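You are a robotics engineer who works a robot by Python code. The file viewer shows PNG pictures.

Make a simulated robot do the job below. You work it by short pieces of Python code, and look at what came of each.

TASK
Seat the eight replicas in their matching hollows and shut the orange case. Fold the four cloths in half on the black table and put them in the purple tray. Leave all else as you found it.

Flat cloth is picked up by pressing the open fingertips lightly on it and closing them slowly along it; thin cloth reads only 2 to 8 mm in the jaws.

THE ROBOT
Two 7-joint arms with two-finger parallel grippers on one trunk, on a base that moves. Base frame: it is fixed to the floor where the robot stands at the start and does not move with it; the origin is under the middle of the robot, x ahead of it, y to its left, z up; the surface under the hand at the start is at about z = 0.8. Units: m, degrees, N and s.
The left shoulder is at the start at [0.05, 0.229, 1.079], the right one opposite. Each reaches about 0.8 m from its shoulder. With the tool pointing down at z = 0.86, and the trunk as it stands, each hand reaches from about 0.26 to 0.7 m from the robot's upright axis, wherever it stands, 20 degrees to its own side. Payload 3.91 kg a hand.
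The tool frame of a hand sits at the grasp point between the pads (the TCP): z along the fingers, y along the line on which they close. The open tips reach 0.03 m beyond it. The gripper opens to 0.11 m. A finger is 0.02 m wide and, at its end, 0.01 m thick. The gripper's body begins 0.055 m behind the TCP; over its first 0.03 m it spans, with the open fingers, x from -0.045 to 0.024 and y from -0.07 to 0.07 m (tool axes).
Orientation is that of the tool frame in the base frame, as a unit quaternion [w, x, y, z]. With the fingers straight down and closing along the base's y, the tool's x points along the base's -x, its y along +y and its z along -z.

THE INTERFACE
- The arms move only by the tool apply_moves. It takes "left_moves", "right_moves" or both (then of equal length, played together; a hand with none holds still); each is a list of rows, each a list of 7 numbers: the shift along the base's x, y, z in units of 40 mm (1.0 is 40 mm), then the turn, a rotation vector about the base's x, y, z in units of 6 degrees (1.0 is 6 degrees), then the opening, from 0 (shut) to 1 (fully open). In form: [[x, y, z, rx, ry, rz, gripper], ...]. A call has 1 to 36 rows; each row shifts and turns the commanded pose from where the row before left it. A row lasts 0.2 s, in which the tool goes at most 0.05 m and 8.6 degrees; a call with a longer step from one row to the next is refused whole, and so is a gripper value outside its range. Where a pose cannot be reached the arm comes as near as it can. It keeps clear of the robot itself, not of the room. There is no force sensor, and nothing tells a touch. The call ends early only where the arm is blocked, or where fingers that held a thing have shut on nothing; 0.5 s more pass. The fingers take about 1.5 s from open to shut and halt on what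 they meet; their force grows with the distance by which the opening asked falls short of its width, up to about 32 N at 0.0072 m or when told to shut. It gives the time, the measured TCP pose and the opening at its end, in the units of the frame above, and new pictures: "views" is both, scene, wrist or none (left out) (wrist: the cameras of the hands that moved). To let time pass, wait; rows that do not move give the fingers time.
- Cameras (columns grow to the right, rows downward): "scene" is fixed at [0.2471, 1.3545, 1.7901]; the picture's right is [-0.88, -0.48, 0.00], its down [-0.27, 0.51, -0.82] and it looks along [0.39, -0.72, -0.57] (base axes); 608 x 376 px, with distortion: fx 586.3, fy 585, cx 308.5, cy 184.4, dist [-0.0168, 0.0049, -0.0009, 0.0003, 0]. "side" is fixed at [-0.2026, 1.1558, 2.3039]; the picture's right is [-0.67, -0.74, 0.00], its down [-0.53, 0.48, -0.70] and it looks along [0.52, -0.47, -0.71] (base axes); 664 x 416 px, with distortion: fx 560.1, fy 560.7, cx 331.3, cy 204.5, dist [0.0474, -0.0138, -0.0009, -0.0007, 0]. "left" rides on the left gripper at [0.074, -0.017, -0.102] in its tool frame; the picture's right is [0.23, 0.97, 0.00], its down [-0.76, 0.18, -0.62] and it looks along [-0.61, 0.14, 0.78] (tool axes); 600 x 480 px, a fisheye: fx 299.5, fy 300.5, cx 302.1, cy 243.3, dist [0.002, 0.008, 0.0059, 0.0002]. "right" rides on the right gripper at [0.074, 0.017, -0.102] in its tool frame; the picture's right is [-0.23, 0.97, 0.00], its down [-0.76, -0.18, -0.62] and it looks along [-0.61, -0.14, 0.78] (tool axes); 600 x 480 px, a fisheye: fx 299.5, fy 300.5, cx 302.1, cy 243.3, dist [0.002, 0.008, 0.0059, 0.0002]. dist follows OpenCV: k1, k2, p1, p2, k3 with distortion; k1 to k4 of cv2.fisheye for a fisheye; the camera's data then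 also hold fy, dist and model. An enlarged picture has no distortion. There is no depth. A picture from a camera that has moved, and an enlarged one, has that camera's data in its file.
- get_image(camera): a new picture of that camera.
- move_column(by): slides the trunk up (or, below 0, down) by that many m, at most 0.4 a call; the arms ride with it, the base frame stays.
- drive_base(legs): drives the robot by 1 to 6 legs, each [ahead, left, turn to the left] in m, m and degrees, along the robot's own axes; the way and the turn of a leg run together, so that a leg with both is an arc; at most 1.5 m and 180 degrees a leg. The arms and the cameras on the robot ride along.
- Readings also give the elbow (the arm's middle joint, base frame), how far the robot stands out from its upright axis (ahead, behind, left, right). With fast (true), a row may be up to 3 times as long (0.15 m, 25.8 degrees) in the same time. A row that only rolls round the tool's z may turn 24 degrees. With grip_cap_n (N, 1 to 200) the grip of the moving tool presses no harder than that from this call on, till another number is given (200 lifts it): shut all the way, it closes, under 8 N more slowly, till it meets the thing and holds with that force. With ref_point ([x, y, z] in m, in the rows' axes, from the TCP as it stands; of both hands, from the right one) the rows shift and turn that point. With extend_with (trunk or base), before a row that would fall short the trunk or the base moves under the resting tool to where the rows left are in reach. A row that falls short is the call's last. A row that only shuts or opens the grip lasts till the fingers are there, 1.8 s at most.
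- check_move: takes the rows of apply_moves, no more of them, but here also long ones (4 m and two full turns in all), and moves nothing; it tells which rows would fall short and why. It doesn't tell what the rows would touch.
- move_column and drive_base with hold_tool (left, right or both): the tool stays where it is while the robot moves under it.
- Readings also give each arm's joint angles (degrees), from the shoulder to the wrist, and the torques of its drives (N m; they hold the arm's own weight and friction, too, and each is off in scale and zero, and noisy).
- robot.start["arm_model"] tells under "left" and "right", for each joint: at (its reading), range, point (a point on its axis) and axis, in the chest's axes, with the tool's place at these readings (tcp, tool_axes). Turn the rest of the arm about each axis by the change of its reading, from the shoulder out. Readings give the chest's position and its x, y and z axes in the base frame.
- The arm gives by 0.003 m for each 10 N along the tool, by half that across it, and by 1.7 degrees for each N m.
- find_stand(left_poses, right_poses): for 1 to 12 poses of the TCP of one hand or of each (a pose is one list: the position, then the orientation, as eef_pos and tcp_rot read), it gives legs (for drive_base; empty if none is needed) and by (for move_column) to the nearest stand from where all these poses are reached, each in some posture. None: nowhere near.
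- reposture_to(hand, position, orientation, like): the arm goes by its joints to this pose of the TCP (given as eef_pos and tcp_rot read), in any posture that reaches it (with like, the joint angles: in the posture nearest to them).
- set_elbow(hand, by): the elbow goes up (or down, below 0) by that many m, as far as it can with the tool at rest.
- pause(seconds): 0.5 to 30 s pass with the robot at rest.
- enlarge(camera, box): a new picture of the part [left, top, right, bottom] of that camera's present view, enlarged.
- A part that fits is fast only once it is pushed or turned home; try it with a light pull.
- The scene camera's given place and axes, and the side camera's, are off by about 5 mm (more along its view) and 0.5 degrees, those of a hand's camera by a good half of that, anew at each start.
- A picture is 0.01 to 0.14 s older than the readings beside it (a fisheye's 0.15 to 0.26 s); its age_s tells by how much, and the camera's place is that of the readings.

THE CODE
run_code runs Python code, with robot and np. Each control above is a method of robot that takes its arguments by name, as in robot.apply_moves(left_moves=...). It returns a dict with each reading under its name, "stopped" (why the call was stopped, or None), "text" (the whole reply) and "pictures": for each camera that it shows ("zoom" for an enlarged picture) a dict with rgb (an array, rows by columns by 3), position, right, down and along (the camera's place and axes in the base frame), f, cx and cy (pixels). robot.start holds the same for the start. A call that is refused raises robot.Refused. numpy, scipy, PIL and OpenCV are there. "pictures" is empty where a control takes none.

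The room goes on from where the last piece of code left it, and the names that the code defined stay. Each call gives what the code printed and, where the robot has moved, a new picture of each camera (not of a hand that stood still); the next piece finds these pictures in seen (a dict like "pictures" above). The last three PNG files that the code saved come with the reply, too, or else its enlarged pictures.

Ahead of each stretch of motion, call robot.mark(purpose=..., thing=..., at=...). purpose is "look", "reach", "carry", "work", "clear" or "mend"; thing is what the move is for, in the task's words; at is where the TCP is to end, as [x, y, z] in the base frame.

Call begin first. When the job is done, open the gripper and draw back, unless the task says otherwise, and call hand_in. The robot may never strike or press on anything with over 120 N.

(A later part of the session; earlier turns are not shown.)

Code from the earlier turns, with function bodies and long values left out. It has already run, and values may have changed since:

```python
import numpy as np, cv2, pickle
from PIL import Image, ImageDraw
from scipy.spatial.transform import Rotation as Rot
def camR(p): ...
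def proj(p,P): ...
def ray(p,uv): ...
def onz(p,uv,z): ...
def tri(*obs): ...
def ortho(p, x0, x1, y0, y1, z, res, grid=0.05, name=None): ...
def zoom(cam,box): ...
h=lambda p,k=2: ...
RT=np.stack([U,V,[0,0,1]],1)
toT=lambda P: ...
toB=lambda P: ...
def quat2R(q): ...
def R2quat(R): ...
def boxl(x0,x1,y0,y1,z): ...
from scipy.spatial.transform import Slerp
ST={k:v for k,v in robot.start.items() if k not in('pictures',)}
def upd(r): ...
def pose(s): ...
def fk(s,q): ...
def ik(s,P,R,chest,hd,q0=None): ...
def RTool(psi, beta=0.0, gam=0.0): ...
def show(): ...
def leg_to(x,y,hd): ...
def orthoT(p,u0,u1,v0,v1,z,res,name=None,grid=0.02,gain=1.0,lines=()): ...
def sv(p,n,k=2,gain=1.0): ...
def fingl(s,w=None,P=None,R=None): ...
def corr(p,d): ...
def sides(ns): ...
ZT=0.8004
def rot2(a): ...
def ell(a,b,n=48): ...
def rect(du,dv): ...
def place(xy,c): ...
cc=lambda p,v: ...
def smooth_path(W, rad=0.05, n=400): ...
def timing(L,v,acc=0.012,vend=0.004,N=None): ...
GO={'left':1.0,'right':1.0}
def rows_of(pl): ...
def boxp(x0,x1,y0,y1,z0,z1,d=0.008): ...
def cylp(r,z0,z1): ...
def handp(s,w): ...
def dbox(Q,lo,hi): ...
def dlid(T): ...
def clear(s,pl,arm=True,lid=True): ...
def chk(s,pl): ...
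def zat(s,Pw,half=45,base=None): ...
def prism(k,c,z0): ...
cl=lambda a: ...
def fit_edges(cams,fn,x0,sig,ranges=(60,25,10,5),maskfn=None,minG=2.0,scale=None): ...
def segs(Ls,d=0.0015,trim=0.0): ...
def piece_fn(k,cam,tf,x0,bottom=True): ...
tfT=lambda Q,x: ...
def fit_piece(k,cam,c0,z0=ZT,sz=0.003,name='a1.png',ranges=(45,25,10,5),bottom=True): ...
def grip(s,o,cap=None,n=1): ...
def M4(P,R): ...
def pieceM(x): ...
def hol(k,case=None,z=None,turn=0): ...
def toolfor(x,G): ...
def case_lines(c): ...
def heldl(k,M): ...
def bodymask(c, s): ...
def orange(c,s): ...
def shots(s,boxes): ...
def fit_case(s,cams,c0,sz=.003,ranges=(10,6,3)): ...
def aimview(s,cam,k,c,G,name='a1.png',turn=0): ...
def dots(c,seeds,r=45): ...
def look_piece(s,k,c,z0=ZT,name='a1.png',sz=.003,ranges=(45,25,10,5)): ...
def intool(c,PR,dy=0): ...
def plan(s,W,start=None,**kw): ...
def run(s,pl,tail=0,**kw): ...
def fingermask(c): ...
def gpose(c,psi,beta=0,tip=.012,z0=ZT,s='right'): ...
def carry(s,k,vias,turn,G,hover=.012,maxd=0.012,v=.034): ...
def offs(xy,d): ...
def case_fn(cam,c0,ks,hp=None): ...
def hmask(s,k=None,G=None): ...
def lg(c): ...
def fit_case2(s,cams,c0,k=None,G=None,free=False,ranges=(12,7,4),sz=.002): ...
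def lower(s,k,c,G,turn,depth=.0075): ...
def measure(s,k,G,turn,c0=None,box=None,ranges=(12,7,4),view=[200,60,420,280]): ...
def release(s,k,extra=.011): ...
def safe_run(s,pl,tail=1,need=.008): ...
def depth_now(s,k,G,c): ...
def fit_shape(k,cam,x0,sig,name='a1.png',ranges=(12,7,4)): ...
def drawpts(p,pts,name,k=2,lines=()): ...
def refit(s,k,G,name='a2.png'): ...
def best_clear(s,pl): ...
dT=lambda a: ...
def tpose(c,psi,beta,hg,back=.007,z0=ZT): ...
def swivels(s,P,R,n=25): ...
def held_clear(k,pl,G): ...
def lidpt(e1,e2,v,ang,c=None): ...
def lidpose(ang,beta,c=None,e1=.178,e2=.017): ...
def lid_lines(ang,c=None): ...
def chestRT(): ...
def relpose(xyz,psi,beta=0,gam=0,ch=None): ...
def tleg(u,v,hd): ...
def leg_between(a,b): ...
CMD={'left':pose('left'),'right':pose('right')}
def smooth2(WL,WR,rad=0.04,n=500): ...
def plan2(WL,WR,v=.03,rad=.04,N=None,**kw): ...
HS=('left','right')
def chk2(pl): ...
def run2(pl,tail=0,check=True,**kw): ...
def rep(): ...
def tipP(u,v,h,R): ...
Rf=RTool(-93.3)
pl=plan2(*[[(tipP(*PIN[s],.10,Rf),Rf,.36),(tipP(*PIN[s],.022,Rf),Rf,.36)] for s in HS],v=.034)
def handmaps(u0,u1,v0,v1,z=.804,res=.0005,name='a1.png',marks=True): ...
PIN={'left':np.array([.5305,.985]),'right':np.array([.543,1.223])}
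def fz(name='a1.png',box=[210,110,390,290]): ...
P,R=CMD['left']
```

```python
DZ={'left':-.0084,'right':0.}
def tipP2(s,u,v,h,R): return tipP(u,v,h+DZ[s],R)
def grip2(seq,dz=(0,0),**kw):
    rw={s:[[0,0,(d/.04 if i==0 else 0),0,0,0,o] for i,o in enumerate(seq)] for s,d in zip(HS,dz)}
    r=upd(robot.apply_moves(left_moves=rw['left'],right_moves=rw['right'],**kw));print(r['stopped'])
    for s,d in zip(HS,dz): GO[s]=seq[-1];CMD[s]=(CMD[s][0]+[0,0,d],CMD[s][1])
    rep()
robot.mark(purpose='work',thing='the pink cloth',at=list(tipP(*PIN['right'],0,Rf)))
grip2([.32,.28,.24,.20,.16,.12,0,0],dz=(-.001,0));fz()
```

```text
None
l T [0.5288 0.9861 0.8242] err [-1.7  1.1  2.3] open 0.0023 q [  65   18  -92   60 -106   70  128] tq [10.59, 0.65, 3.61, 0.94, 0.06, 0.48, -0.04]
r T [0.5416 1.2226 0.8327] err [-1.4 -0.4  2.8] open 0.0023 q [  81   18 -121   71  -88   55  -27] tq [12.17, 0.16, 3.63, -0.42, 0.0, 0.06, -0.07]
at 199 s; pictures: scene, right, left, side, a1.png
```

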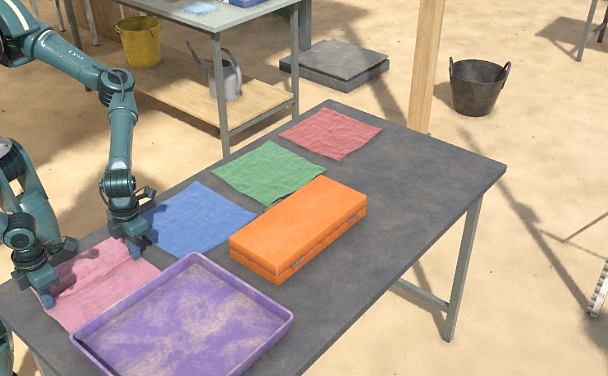

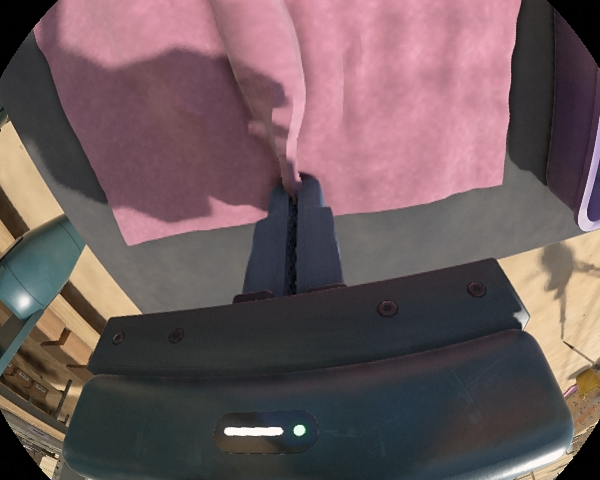

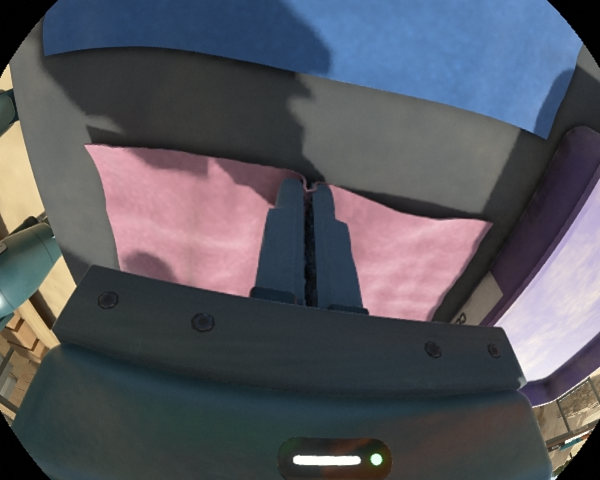

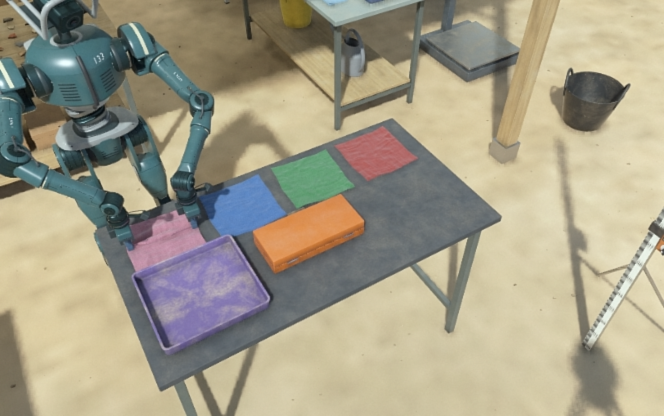

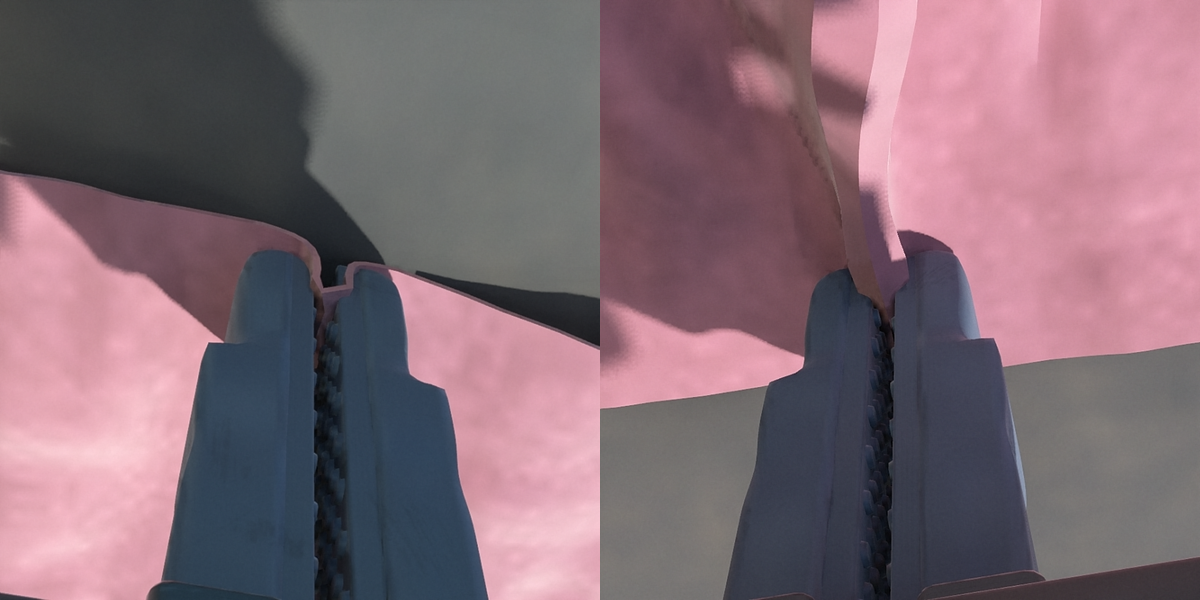

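```python
eu=np.array([np.cos(np.radians(-3.3)),np.sin(np.radians(-3.3))])
def both(f): return [[f2 for f2 in f(s)] for s in HS]
W=lambda s:[(tipP2(s,*(PIN[s]+eu*du),hh,Rf),Rf,0) for du,hh in((0,.06),(-.012,.105),(-.035,.135))]
robot.mark(purpose='work',thing='the pink cloth',at=list(W('right')[-1][0]))
run2(plan2(*both(W),v=.018,acc=.006),tail=2)
sv(zoom('scene',[0,190,190,345]),'a1.png',2);fz('a2.png',[130,40,470,320])
```

```text
l T [0.4951 0.9878 0.9578] err [-0.4  0.8 -0.2] open 0.0023 q [  77   19  -87   64 -100   84  128] tq [14.79, 1.16, 5.89, 0.83, -0.27, 0.11, 0.03]
r T [0.5072 1.2248 0.966 ] err [-0.8 -0.2 -0.4] open 0.0023 q [  94   21 -116   75  -79   68  -32] tq [14.96, 1.01, 5.04, -1.28, -0.21, 0.2, -0.05]
at 203 s; pictures: scene, right, left, side, a1.png, a2.png
```

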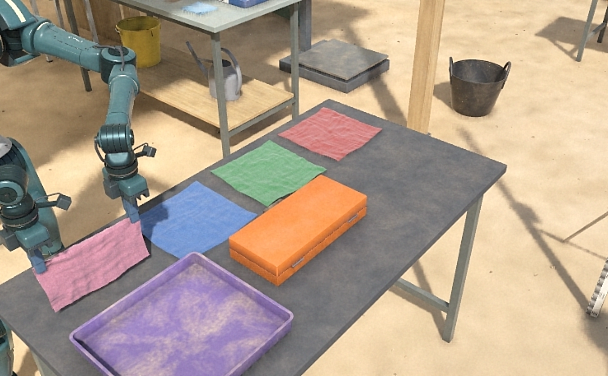

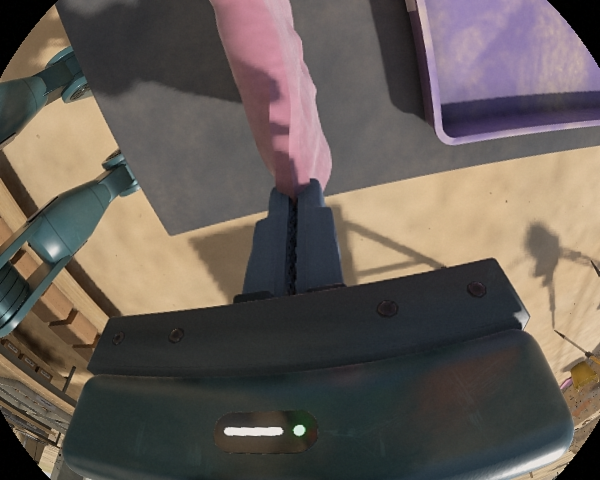

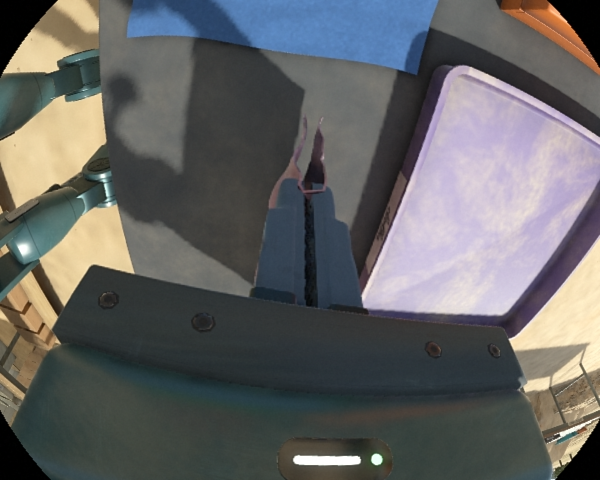

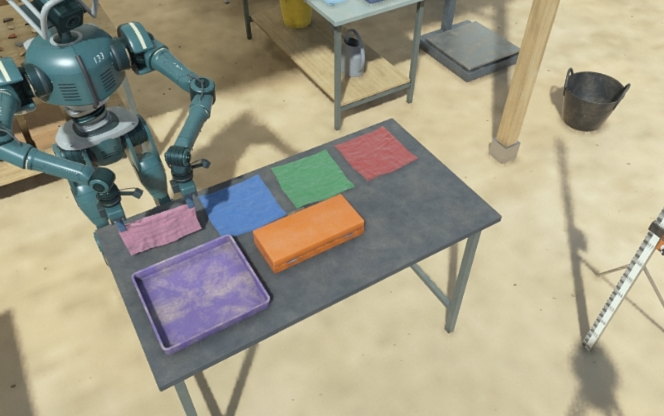

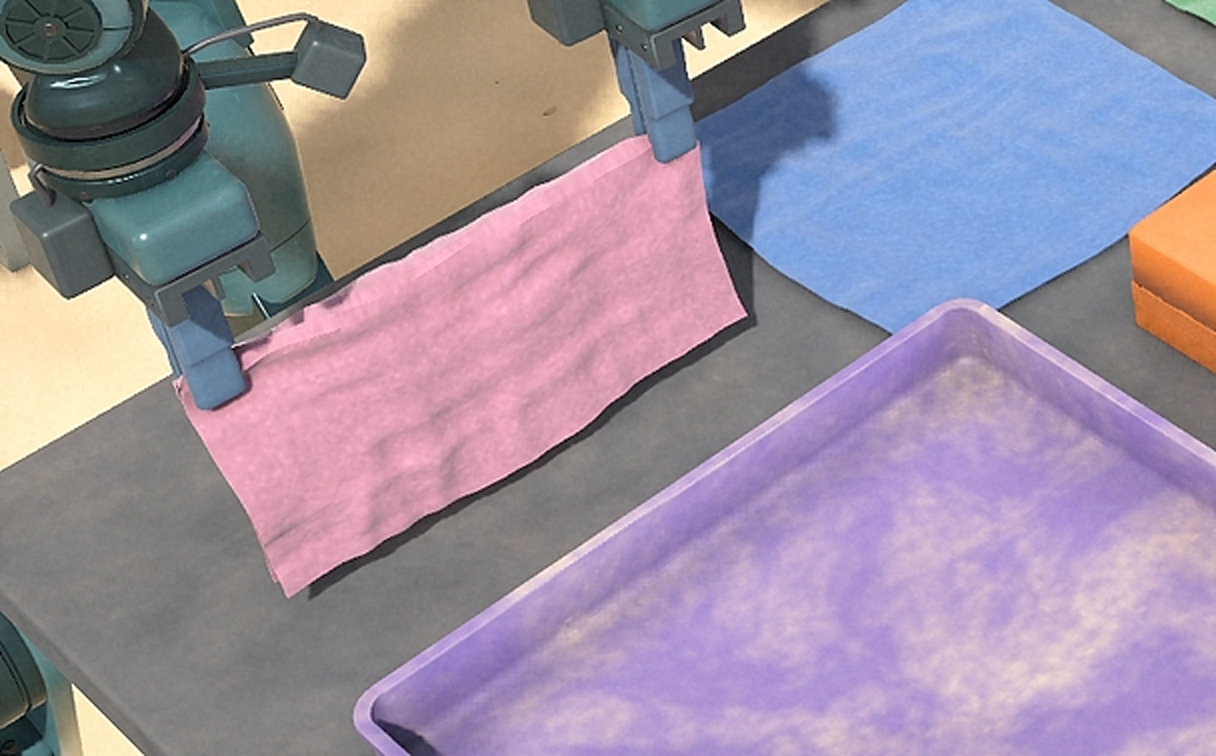

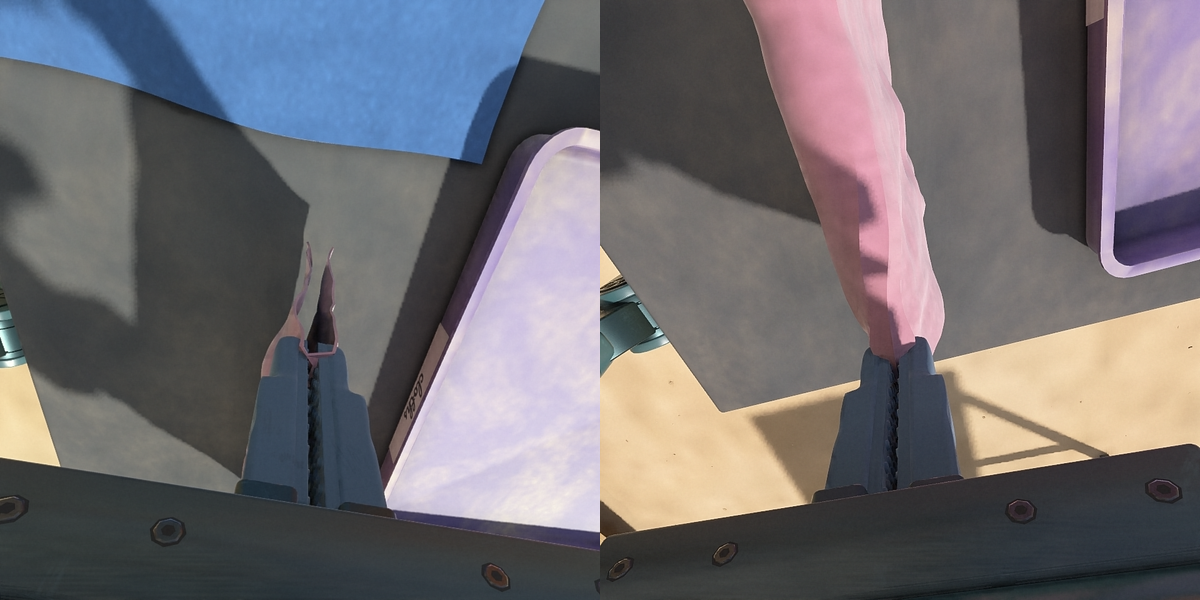

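```python
def leanR(R,th,e=None):
    e=eu if e is None else e
    return Rot.from_rotvec(dT([-e[1],e[0],0])*np.radians(th)).as_matrix()@R
def laydown(s,base,e,R0,h0=0.,th0=0,th1=35,hend=.014,L=.125):
    # base: where the hanging edge first touches; the hands swing toward +e
    pts=[(.012,.120),(.040,.103),(.072,.078),(.100,.048),(.118,.026),(L,hend)];out=[]
    for i,(a,b) in enumerate(pts):
        R=leanR(R0,th0+(th1-th0)*min(1,(i+.3)/4.5),e);out.append((tipP2(s,*(base+e*a),h0+b,R),R,0))
    return out
W=lambda s:laydown(s,PIN[s]-eu*.035,eu,Rf)
robot.mark(purpose='work',thing='the pink cloth',at=list(W('right')[-1][0]))
run2(plan2(*both(W),v=.014,acc=.006,rad=.02),tail=2)
sv(zoom('scene',[0,190,190,345]),'a1.png',2);fz('a2.png',[130,40,470,320])
```

```text
left hand would fall short: row 16 (row 16: joint 5, 7 at its end (1 is at the shoulder); short by 0.007 m and 1.0 degrees; another posture of the arm reaches the last pose; with extend_with the robot looks for a place from which the rows are in reach)
Traceback (most recent call last):
  File "code74", line 13, in <module>
    run2(plan2(*both(W),v=.014,acc=.006,rad=.02),tail=2)
    ~~~~^^^^^^^^^^^^^^^^^^^^^^^^^^^^^^^^^^^^^^^^^^^^^^^^
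  File "code69", line 30, in run2
    if check and not chk2(pl): raise RuntimeError('not in reach')
                               ^^^^^^^^^^^^^^^^^^^^^^^^^^^^^^^^^^
RuntimeError: not in reach
at 203 s; pictures: scene, side
```

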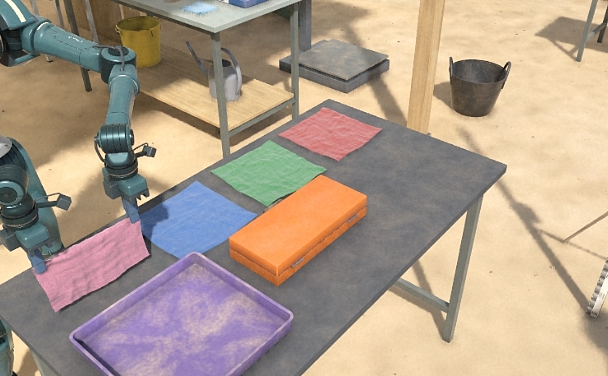

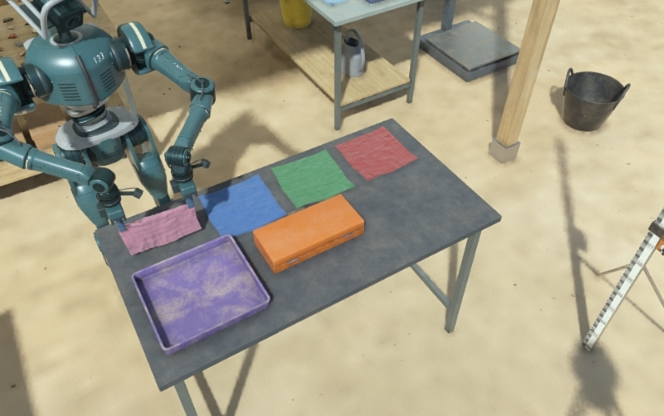

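```python
for th in(26,22,18,12):
    W=lambda s:laydown(s,PIN[s]-eu*.035,eu,Rf,th1=th)
    W2=lambda s:W(s)+[(W(s)[-1][0]-W(s)[-1][1][:,2]*.035,W(s)[-1][1],.15)]
    if chk2(plan2(*both(W2),v=.014,acc=.006,rad=.02)): break
print(th)
robot.mark(purpose='work',thing='the pink cloth',at=list(W('right')[-1][0]))
run2(plan2(*both(W),v=.014,acc=.006,rad=.02),tail=2)
sv(zoom('scene',[0,190,190,345]),'a1.png',2);fz('a2.png',[130,40,470,320])
```

```text
26
l T [0.6334 0.9795 0.8342] err [-0.5  0.5  0.3] open 0.0023 q [  55   40  -96  107 -152   65  167] tq [10.06, 3.08, 5.64, 1.88, -0.43, 0.32, -0.05]
r T [0.6459 1.2171 0.842 ] err [-0.5  0.  -0.3] open 0.0023 q [  82   22 -129  110 -144   65   31] tq [11.94, 1.22, 4.21, 1.24, -0.05, 0.57, -0.07]
at 206 s; pictures: scene, right, left, side, a1.png, a2.png
```

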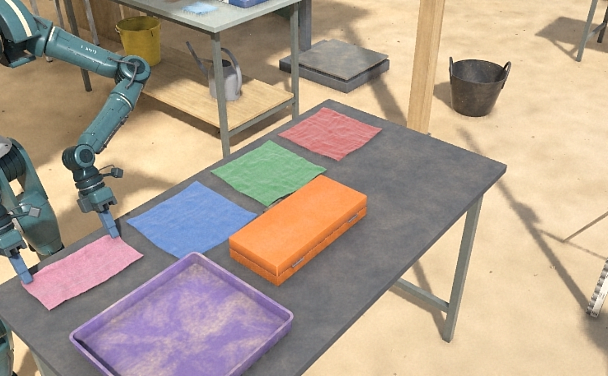

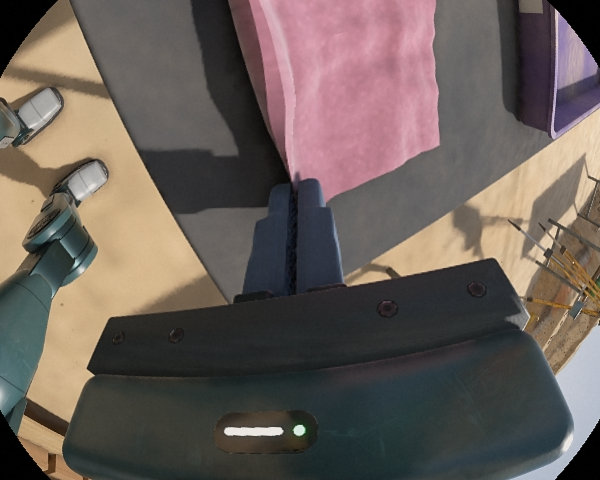

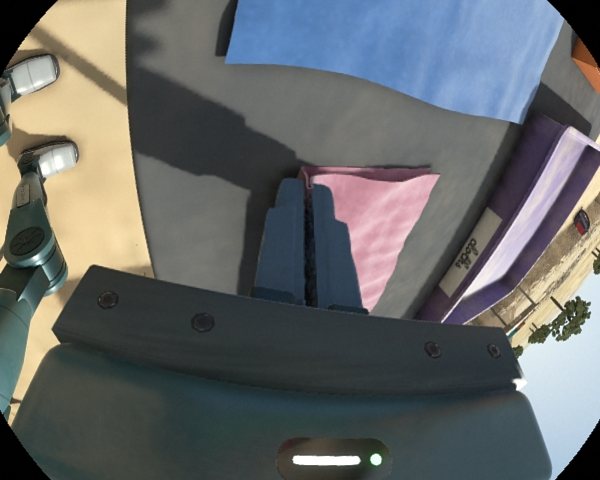

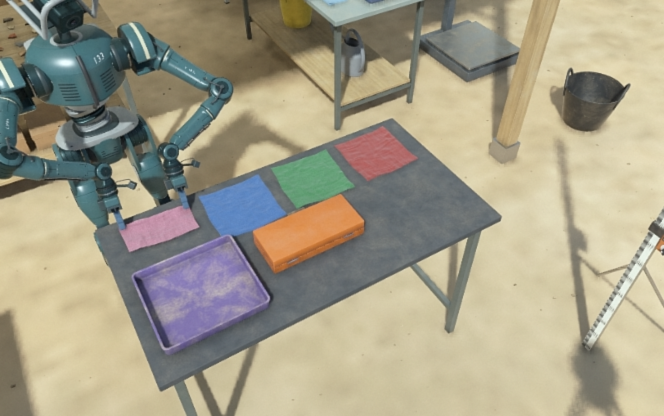

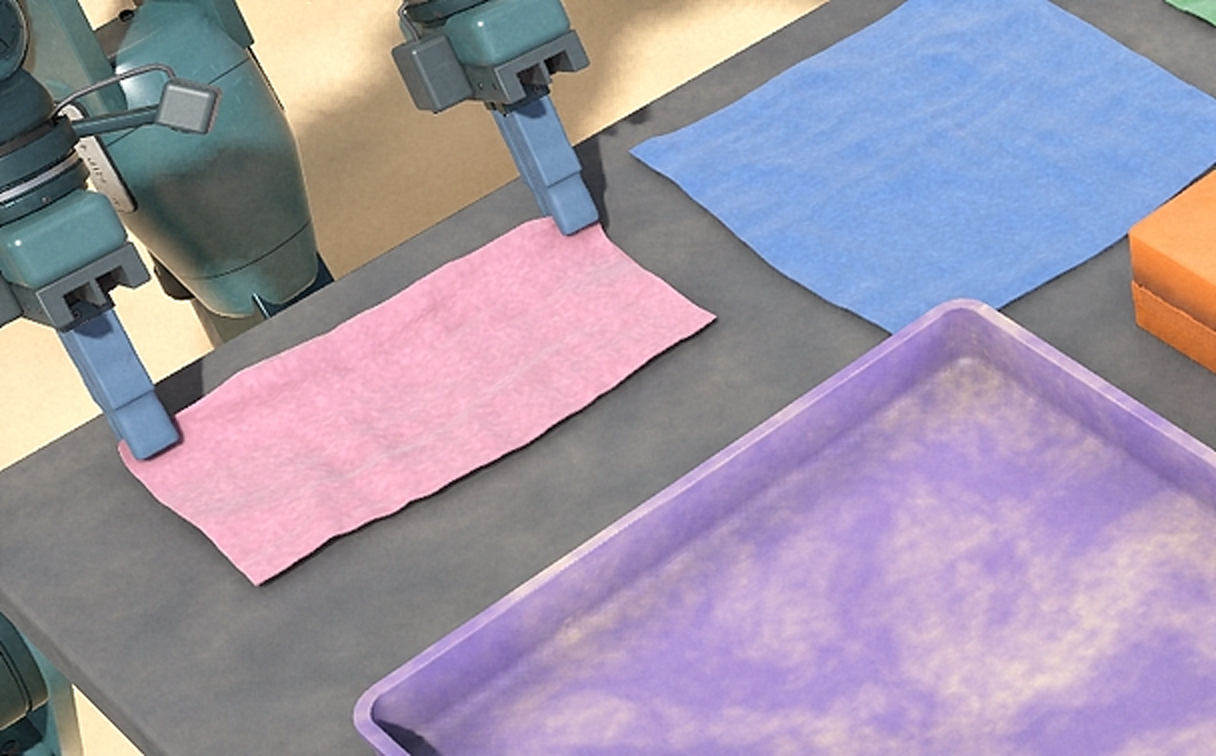

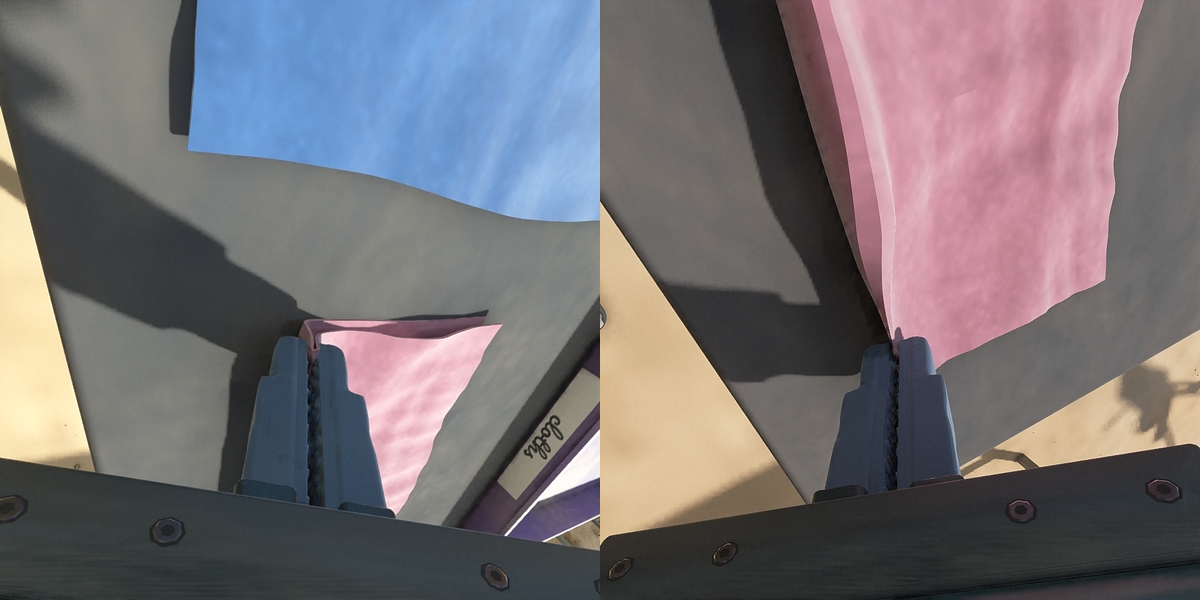

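```python
END={s:PIN[s]+eu*.09 for s in HS}
robot.mark(purpose='clear',thing='the pink cloth',at=list(tipP2('right',*END['right'],.045,Rf)))
grip2([.15])
W=lambda s:[(tipP2(s,*(END[s]+eu*.008),.032,leanR(Rf,20)),leanR(Rf,20),.25),(tipP2(s,*(END[s]+eu*.002),.05,leanR(Rf,5)),leanR(Rf,5),.36)]
run2(plan2(*both(W),v=.02,rad=.02),tail=3)
sv(zoom('scene',[0,210,170,330]),'a1.png',2);fz('a2.png',[190,50,470,290]);handmaps(.42,.71,.92,1.29,z=.806,res=.0006,name='a3.png')
```

```text
None
l T [0.6332 0.9785 0.8339] err [-0.7 -0.5  0. ] open 0.0162 q [  55   40  -96  107 -152   64  166] tq [9.05, 1.68, 5.72, 3.16, -0.43, -0.16, -0.04]
r T [0.6455 1.218  0.842 ] err [-1.   0.9 -0.3] open 0.0162 q [  82   22 -129  110 -144   65   30] tq [11.08, -0.4, 4.59, 1.52, -0.44, 0.31, 0.03]
l T [0.6245 0.9796 0.8731] err [-0.6  0.   0.2] open 0.0399 q [  64   36  -91   99 -118   75  150] tq [11.27, 1.27, 6.27, 2.43, -0.13, -0.08, 0.03]
r T [0.637  1.2174 0.8806] err [-0.5 -0.1 -0.7] open 0.0393 q [  90   25 -125  104 -106   56    3] tq [13.48, 0.45, 5.37, 0.69, -0.19, -0.02, 0.01]
at 209 s; pictures: scene, right, left, side, a1.png, a2.png, a3.png
```

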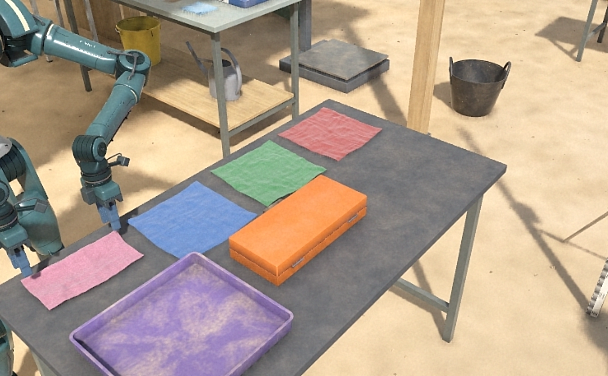

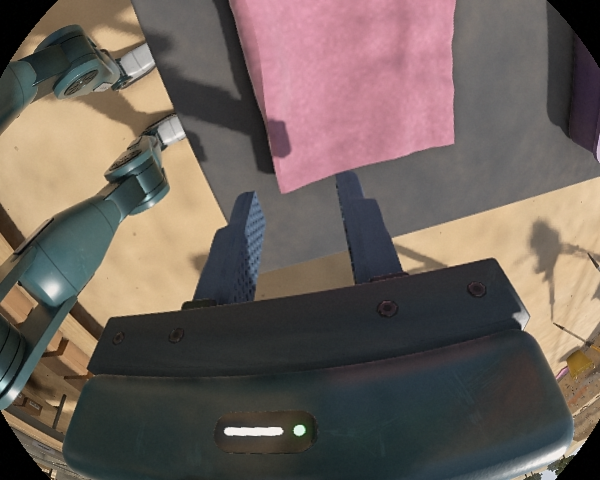

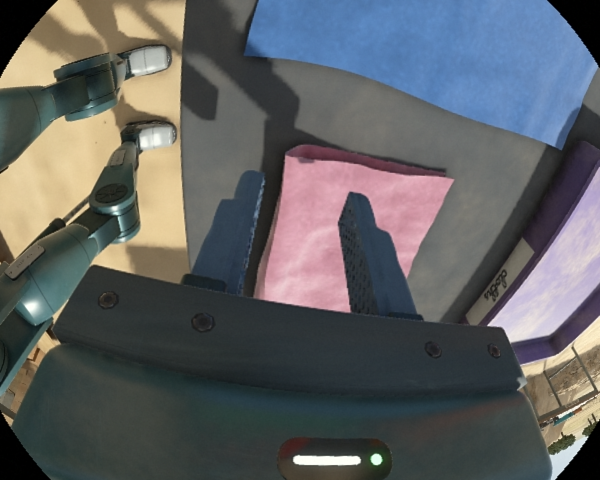

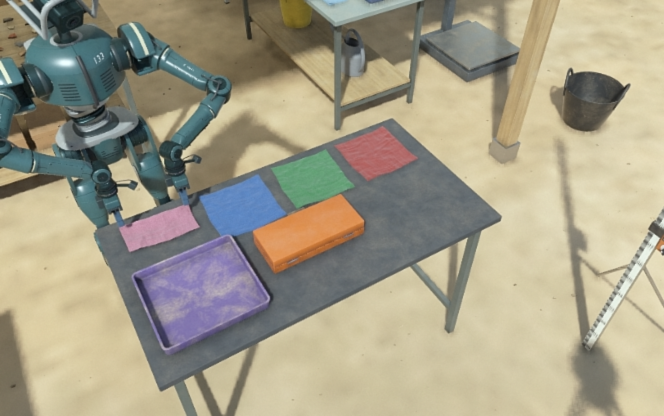

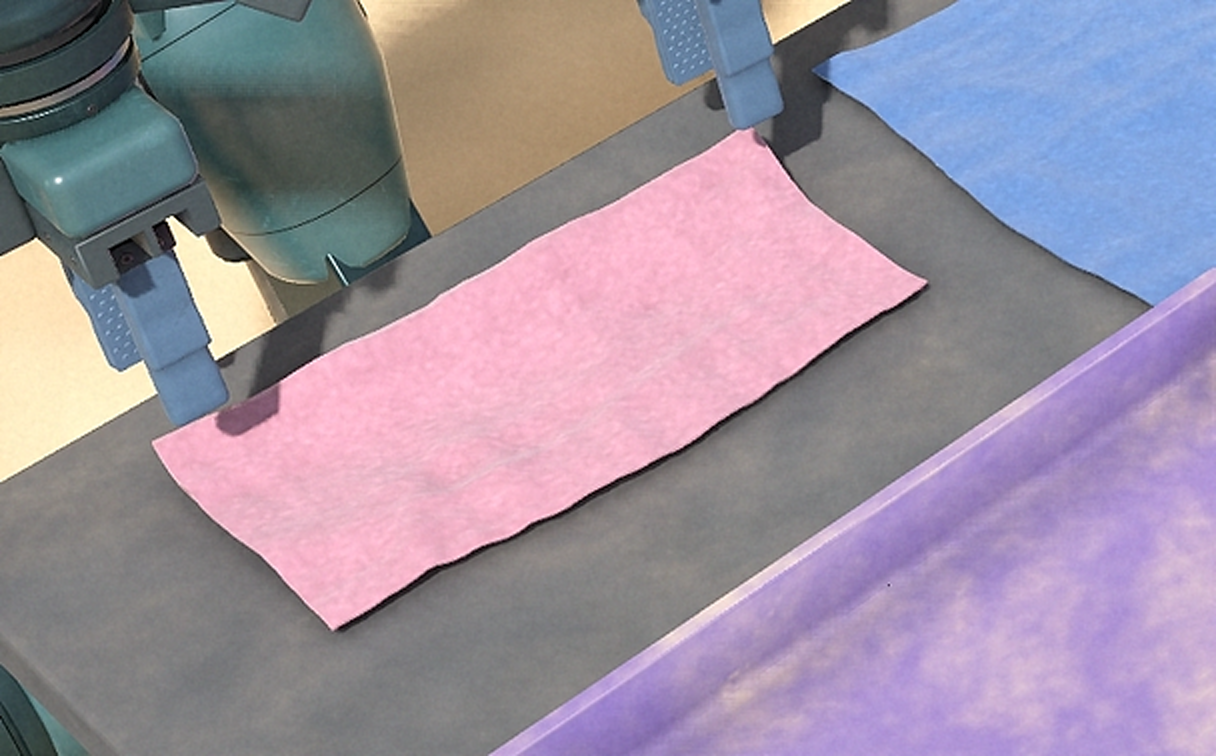

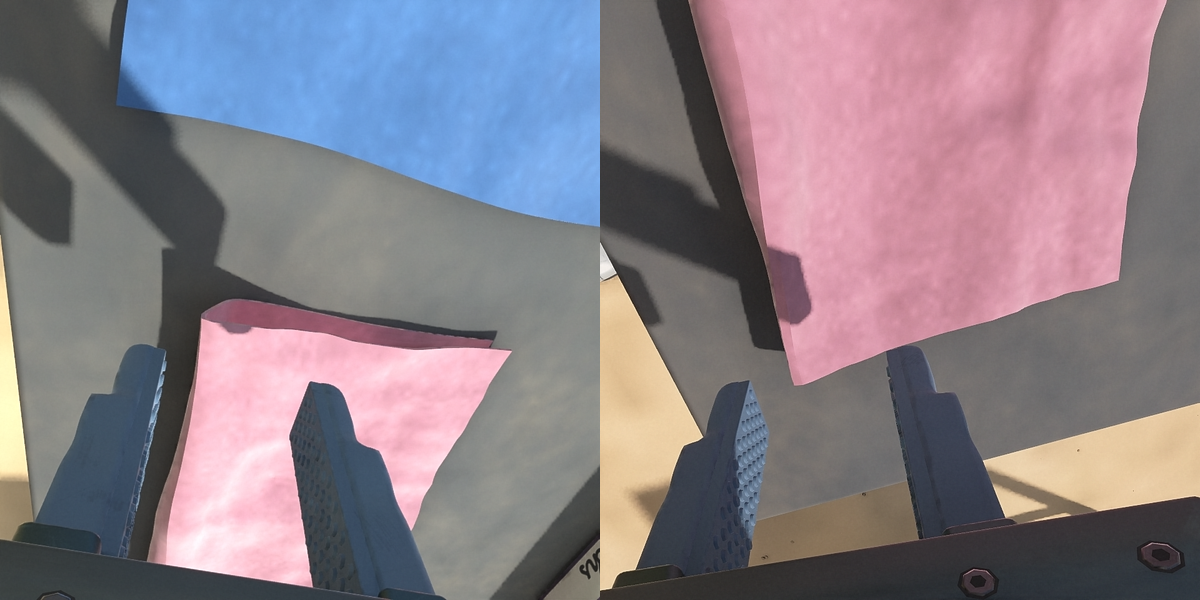

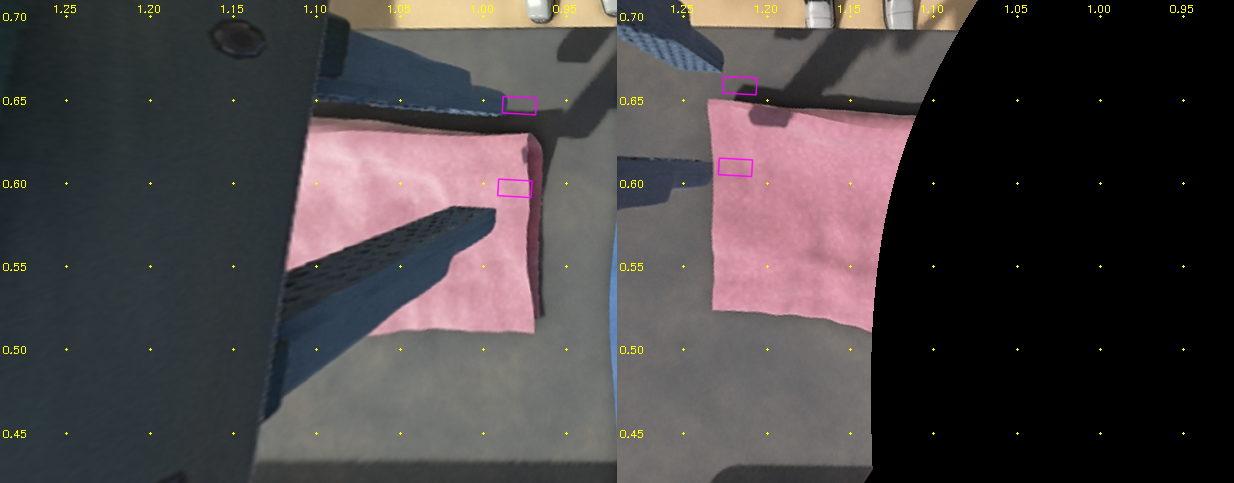

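```python
PIN2={'left':np.array([.630-.010,.982]),'right':np.array([.647-.010,1.215])}
W=lambda s:[(tipP2(s,*PIN2[s],.022,Rf),Rf,.28),(tipP2(s,*PIN2[s],0.,Rf),Rf,.28)]
robot.mark(purpose='reach',thing='the folded pink cloth',at=list(W('right')[-1][0]))
run2(plan2(*both(W),v=.012,vend=.003,rad=.01),tail=1);fz('a2.png')
grip2([.24,.20,.16,.12,0,0]);fz('a1.png');sv(zoom('scene',[0,210,170,330]),'a3.png',2)
```

```text
l T [0.6197 0.9816 0.8259] err [-0.3 -0.4  2.9] open 0.0323 q [  60   31  -92   88 -116   73  144] tq [9.09, 0.75, 4.51, 1.44, -0.06, -0.47, -0.03]
r T [0.6363 1.2152 0.8329] err [-0.7  0.2  1.5] open 0.0304 q [  83   22 -125   94 -101   54   -5] tq [10.94, -0.18, 4.55, -0.05, 0.0, -0.22, -0.09]
None
l T [0.6185 0.9825 0.8258] err [-1.5  0.5  2.8] open 0.0033 q [  60   30  -92   87 -116   73  144] tq [8.78, 1.3, 3.81, 1.72, 0.27, 0.22, 0.0]
r T [0.6365 1.2143 0.8336] err [-0.5 -0.7  2.2] open 0.0063 q [  83   22 -125   94 -101   54   -5] tq [10.54, 0.22, 3.93, 0.08, -0.16, -0.19, -0.04]
at 223 s; pictures: scene, right, left, side, a2.png, a1.png, a3.png
```

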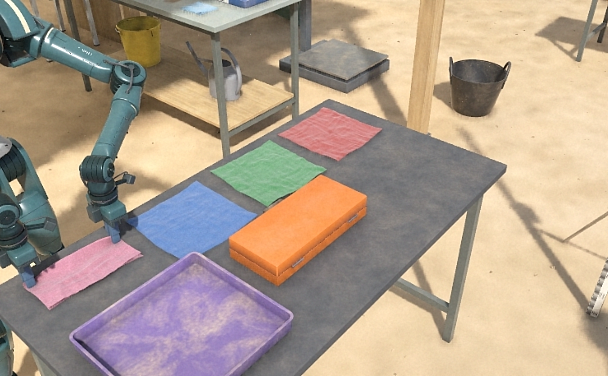

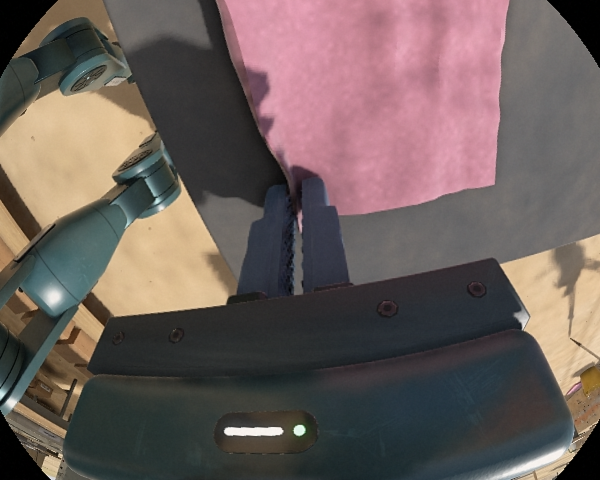

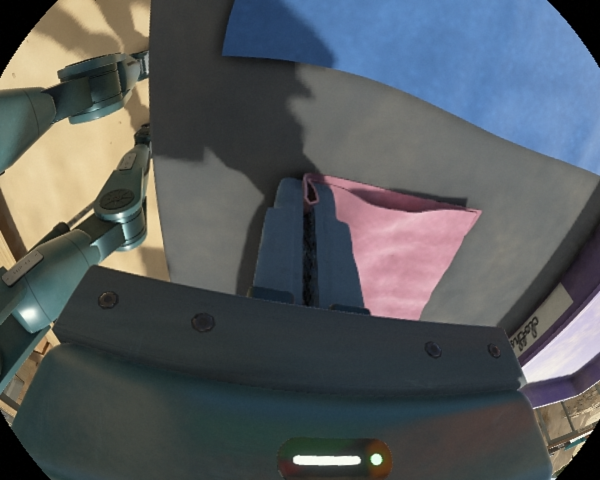

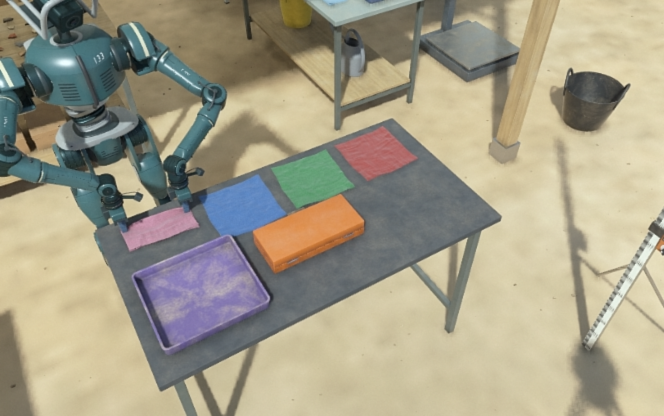

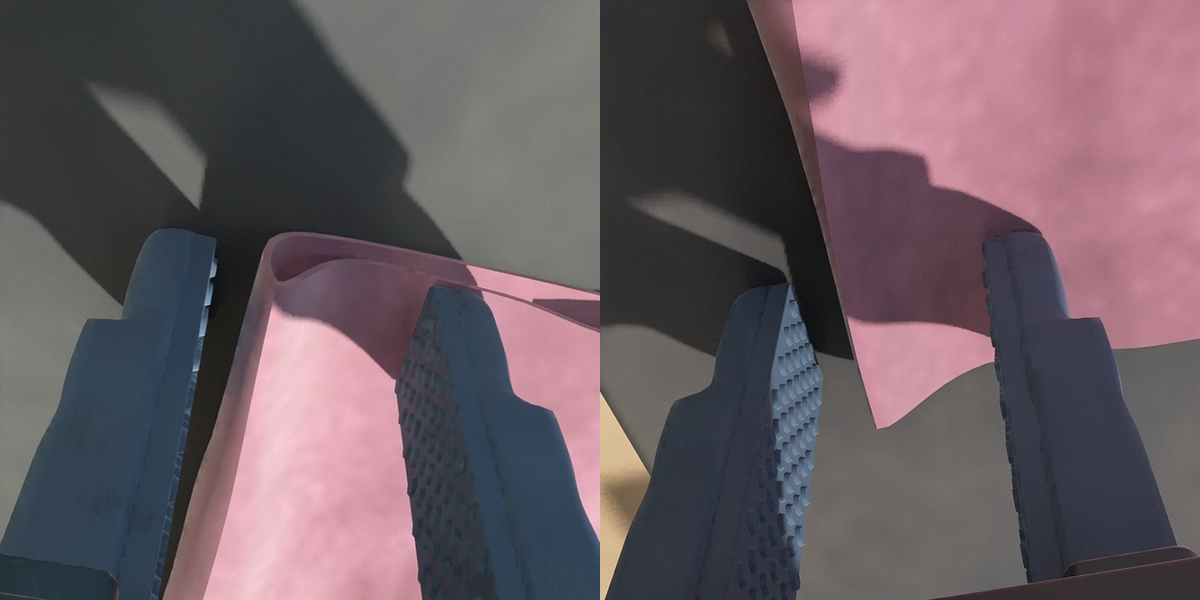

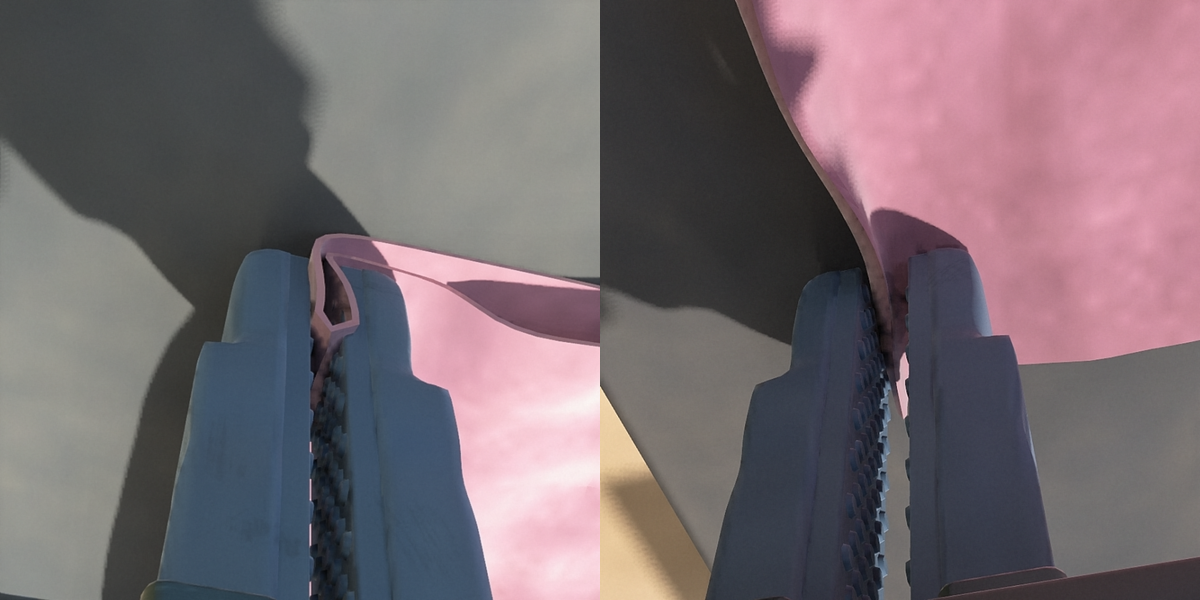

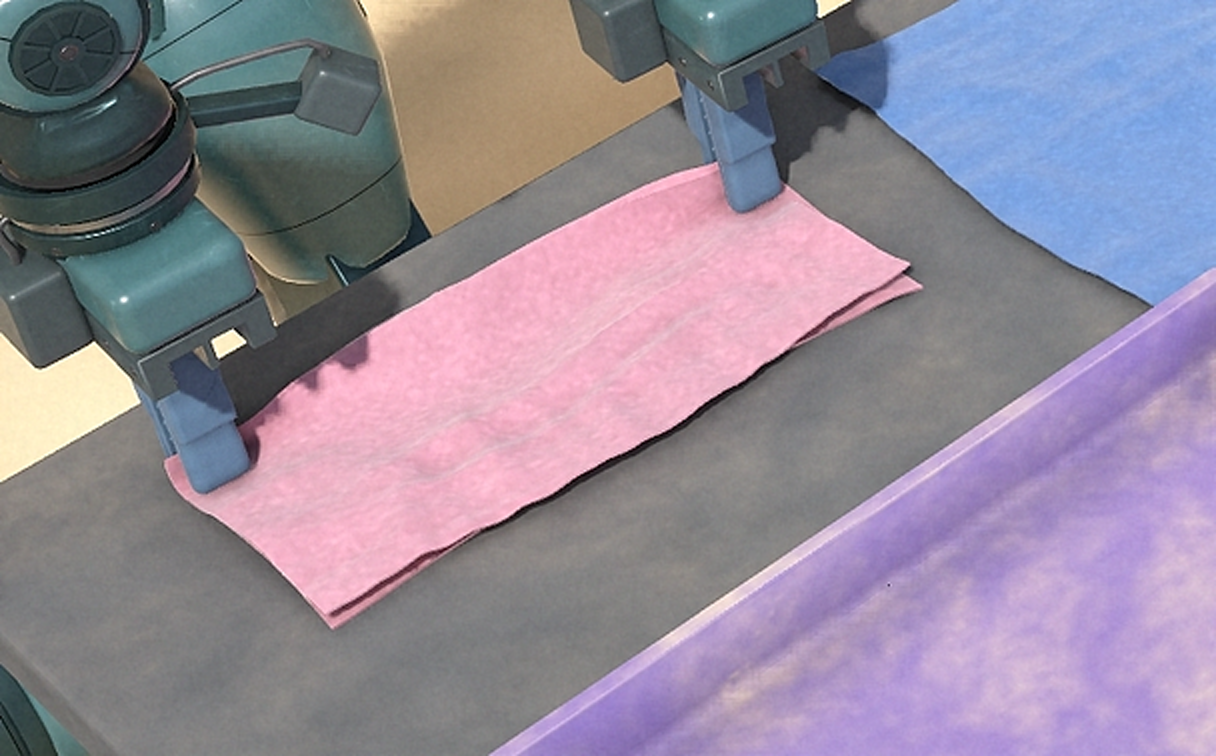

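```python
c,Rc=chestRT()
lpic=robot.get_image(camera='left')['pictures']['left'];rpic=robot.get_image(camera='right')['pictures']['right'];sp=cc(robot.get_image(camera='side')['pictures']['side'],'side')
# profile of the legs: project x = const lines of the robot's frame onto the side and scene pictures
zz=zoom('side',[30,90,200,260]);L=[]
for y in(.155,-.155):
    for x in(0.05,0.12): L.append(np.array([[c[0],c[1],0]])+np.array([[x,y,.3],[x,y,.8]])@Rc.T)
drawpts(cc(zz,'side'),[],'a1.png',2,L)
zz=zoom('right',[0,0,260,330]);L=[]
for y in(.155,-.155):
    for x in(0.05,0.12): L.append(np.array([[c[0],c[1],0]])+np.array([[x,y,.0],[x,y,.8]])@Rc.T)
drawpts(rpic,[],'a2.png',2,L)
R0=RTool(-90);e0=np.array([1.,0])
def simik(s,Wp,u,v,hd,zc,q0=None):
    ch=toB([u,v,zc]);q=np.array(ST[s+'_joint angles']) if q0 is None else q0;out=[]
    for P,R,_ in Wp:
        q,e,pts=ik(s,P,R,ch,hd-11.3,q);out.append(np.r_[q,e])
    return np.array(out)
for (ub,us,vs,zc,t0,t1) in((.215,.90,1.085,1.249,28,20),(.215,.90,1.13,1.249,28,20),(.11,.87,1.085,1.249,45,30),(.11,.87,1.085,1.19,40,30),(.11,.87,1.13,1.19,40,30)):
    for s,v in(('left',.965),('right',1.199)):
        R=leanR(R0,t0,e0);Wp=[(tipP2(s,.40,v,.18,R0),R0,0),(tipP2(s,.3,v,.18,R),R,0),(tipP2(s,ub+.015,v,.16,R),R,0)]+laydown(s,np.array([ub,v]),e0,R0,th0=t0,th1=t1)
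        o=simik(s,Wp,us,vs,180,zc);print(ub,us,vs,zc,s,'min',o.min(0).round(),'max',o.max(0).round())
```

```text
0.215 0.9 1.085 1.249 left min [  62.   17.  -90.   59. -131.   61.  139.    0.] max [  77.   30.  -82.   88. -101.   91.  152.    0.]
0.215 0.9 1.085 1.249 right min [  80.   15. -118.   59. -116.   49.  -34.    0.] max [  99.   26. -111.   88.  -81.   73.  -16.    0.]
0.215 0.9 1.13 1.249 left min [  61.   24.  -89.   62. -130.   60.  135.    0.] max [  77.   36.  -81.   91. -101.   91.  148.    0.]
0.215 0.9 1.13 1.249 right min [  79.    8. -118.   54. -115.   50.  -33.    0.] max [  97.   20. -110.   84.  -81.   74.  -14.    0.]
0.11 0.87 1.085 1.249 left min [  61.   10.  -87.   42. -153.   43.  141.    0.] max [  76.   36.  -82.  106. -101.   92.  169.    0.]
0.11 0.87 1.085 1.249 right min [  73.    9. -112.   43. -145.   38.  -30.    0.] max [ 100.   32. -106.  106.  -82.   72.    5.    0.]
0.11 0.87 1.085 1.19 left min [  66.   11.  -87.   45. -138.   53.  134.    0.] max [ 82.  36. -79. 107. -96.  97. 164.   0.]
0.11 0.87 1.085 1.19 right min [  80.   10. -110.   45. -127.   47.  -40.    0.] max [ 105.   33. -103.  106.  -78.   78.   -3.    0.]
0.11 0.87 1.13 1.19 left min [  65.   17.  -84.   49. -137.   52.  131.    0.] max [ 82.  43. -79. 109. -95.  97. 159.   0.]
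0.11 0.87 1.13 1.19 right min [  80.    3. -111.   39. -126.   48.  -39.    0.] max [ 104.   25. -104.  103.  -77.   79.    1.    0.]
at 223 s; pictures: a1.png, a2.png
```

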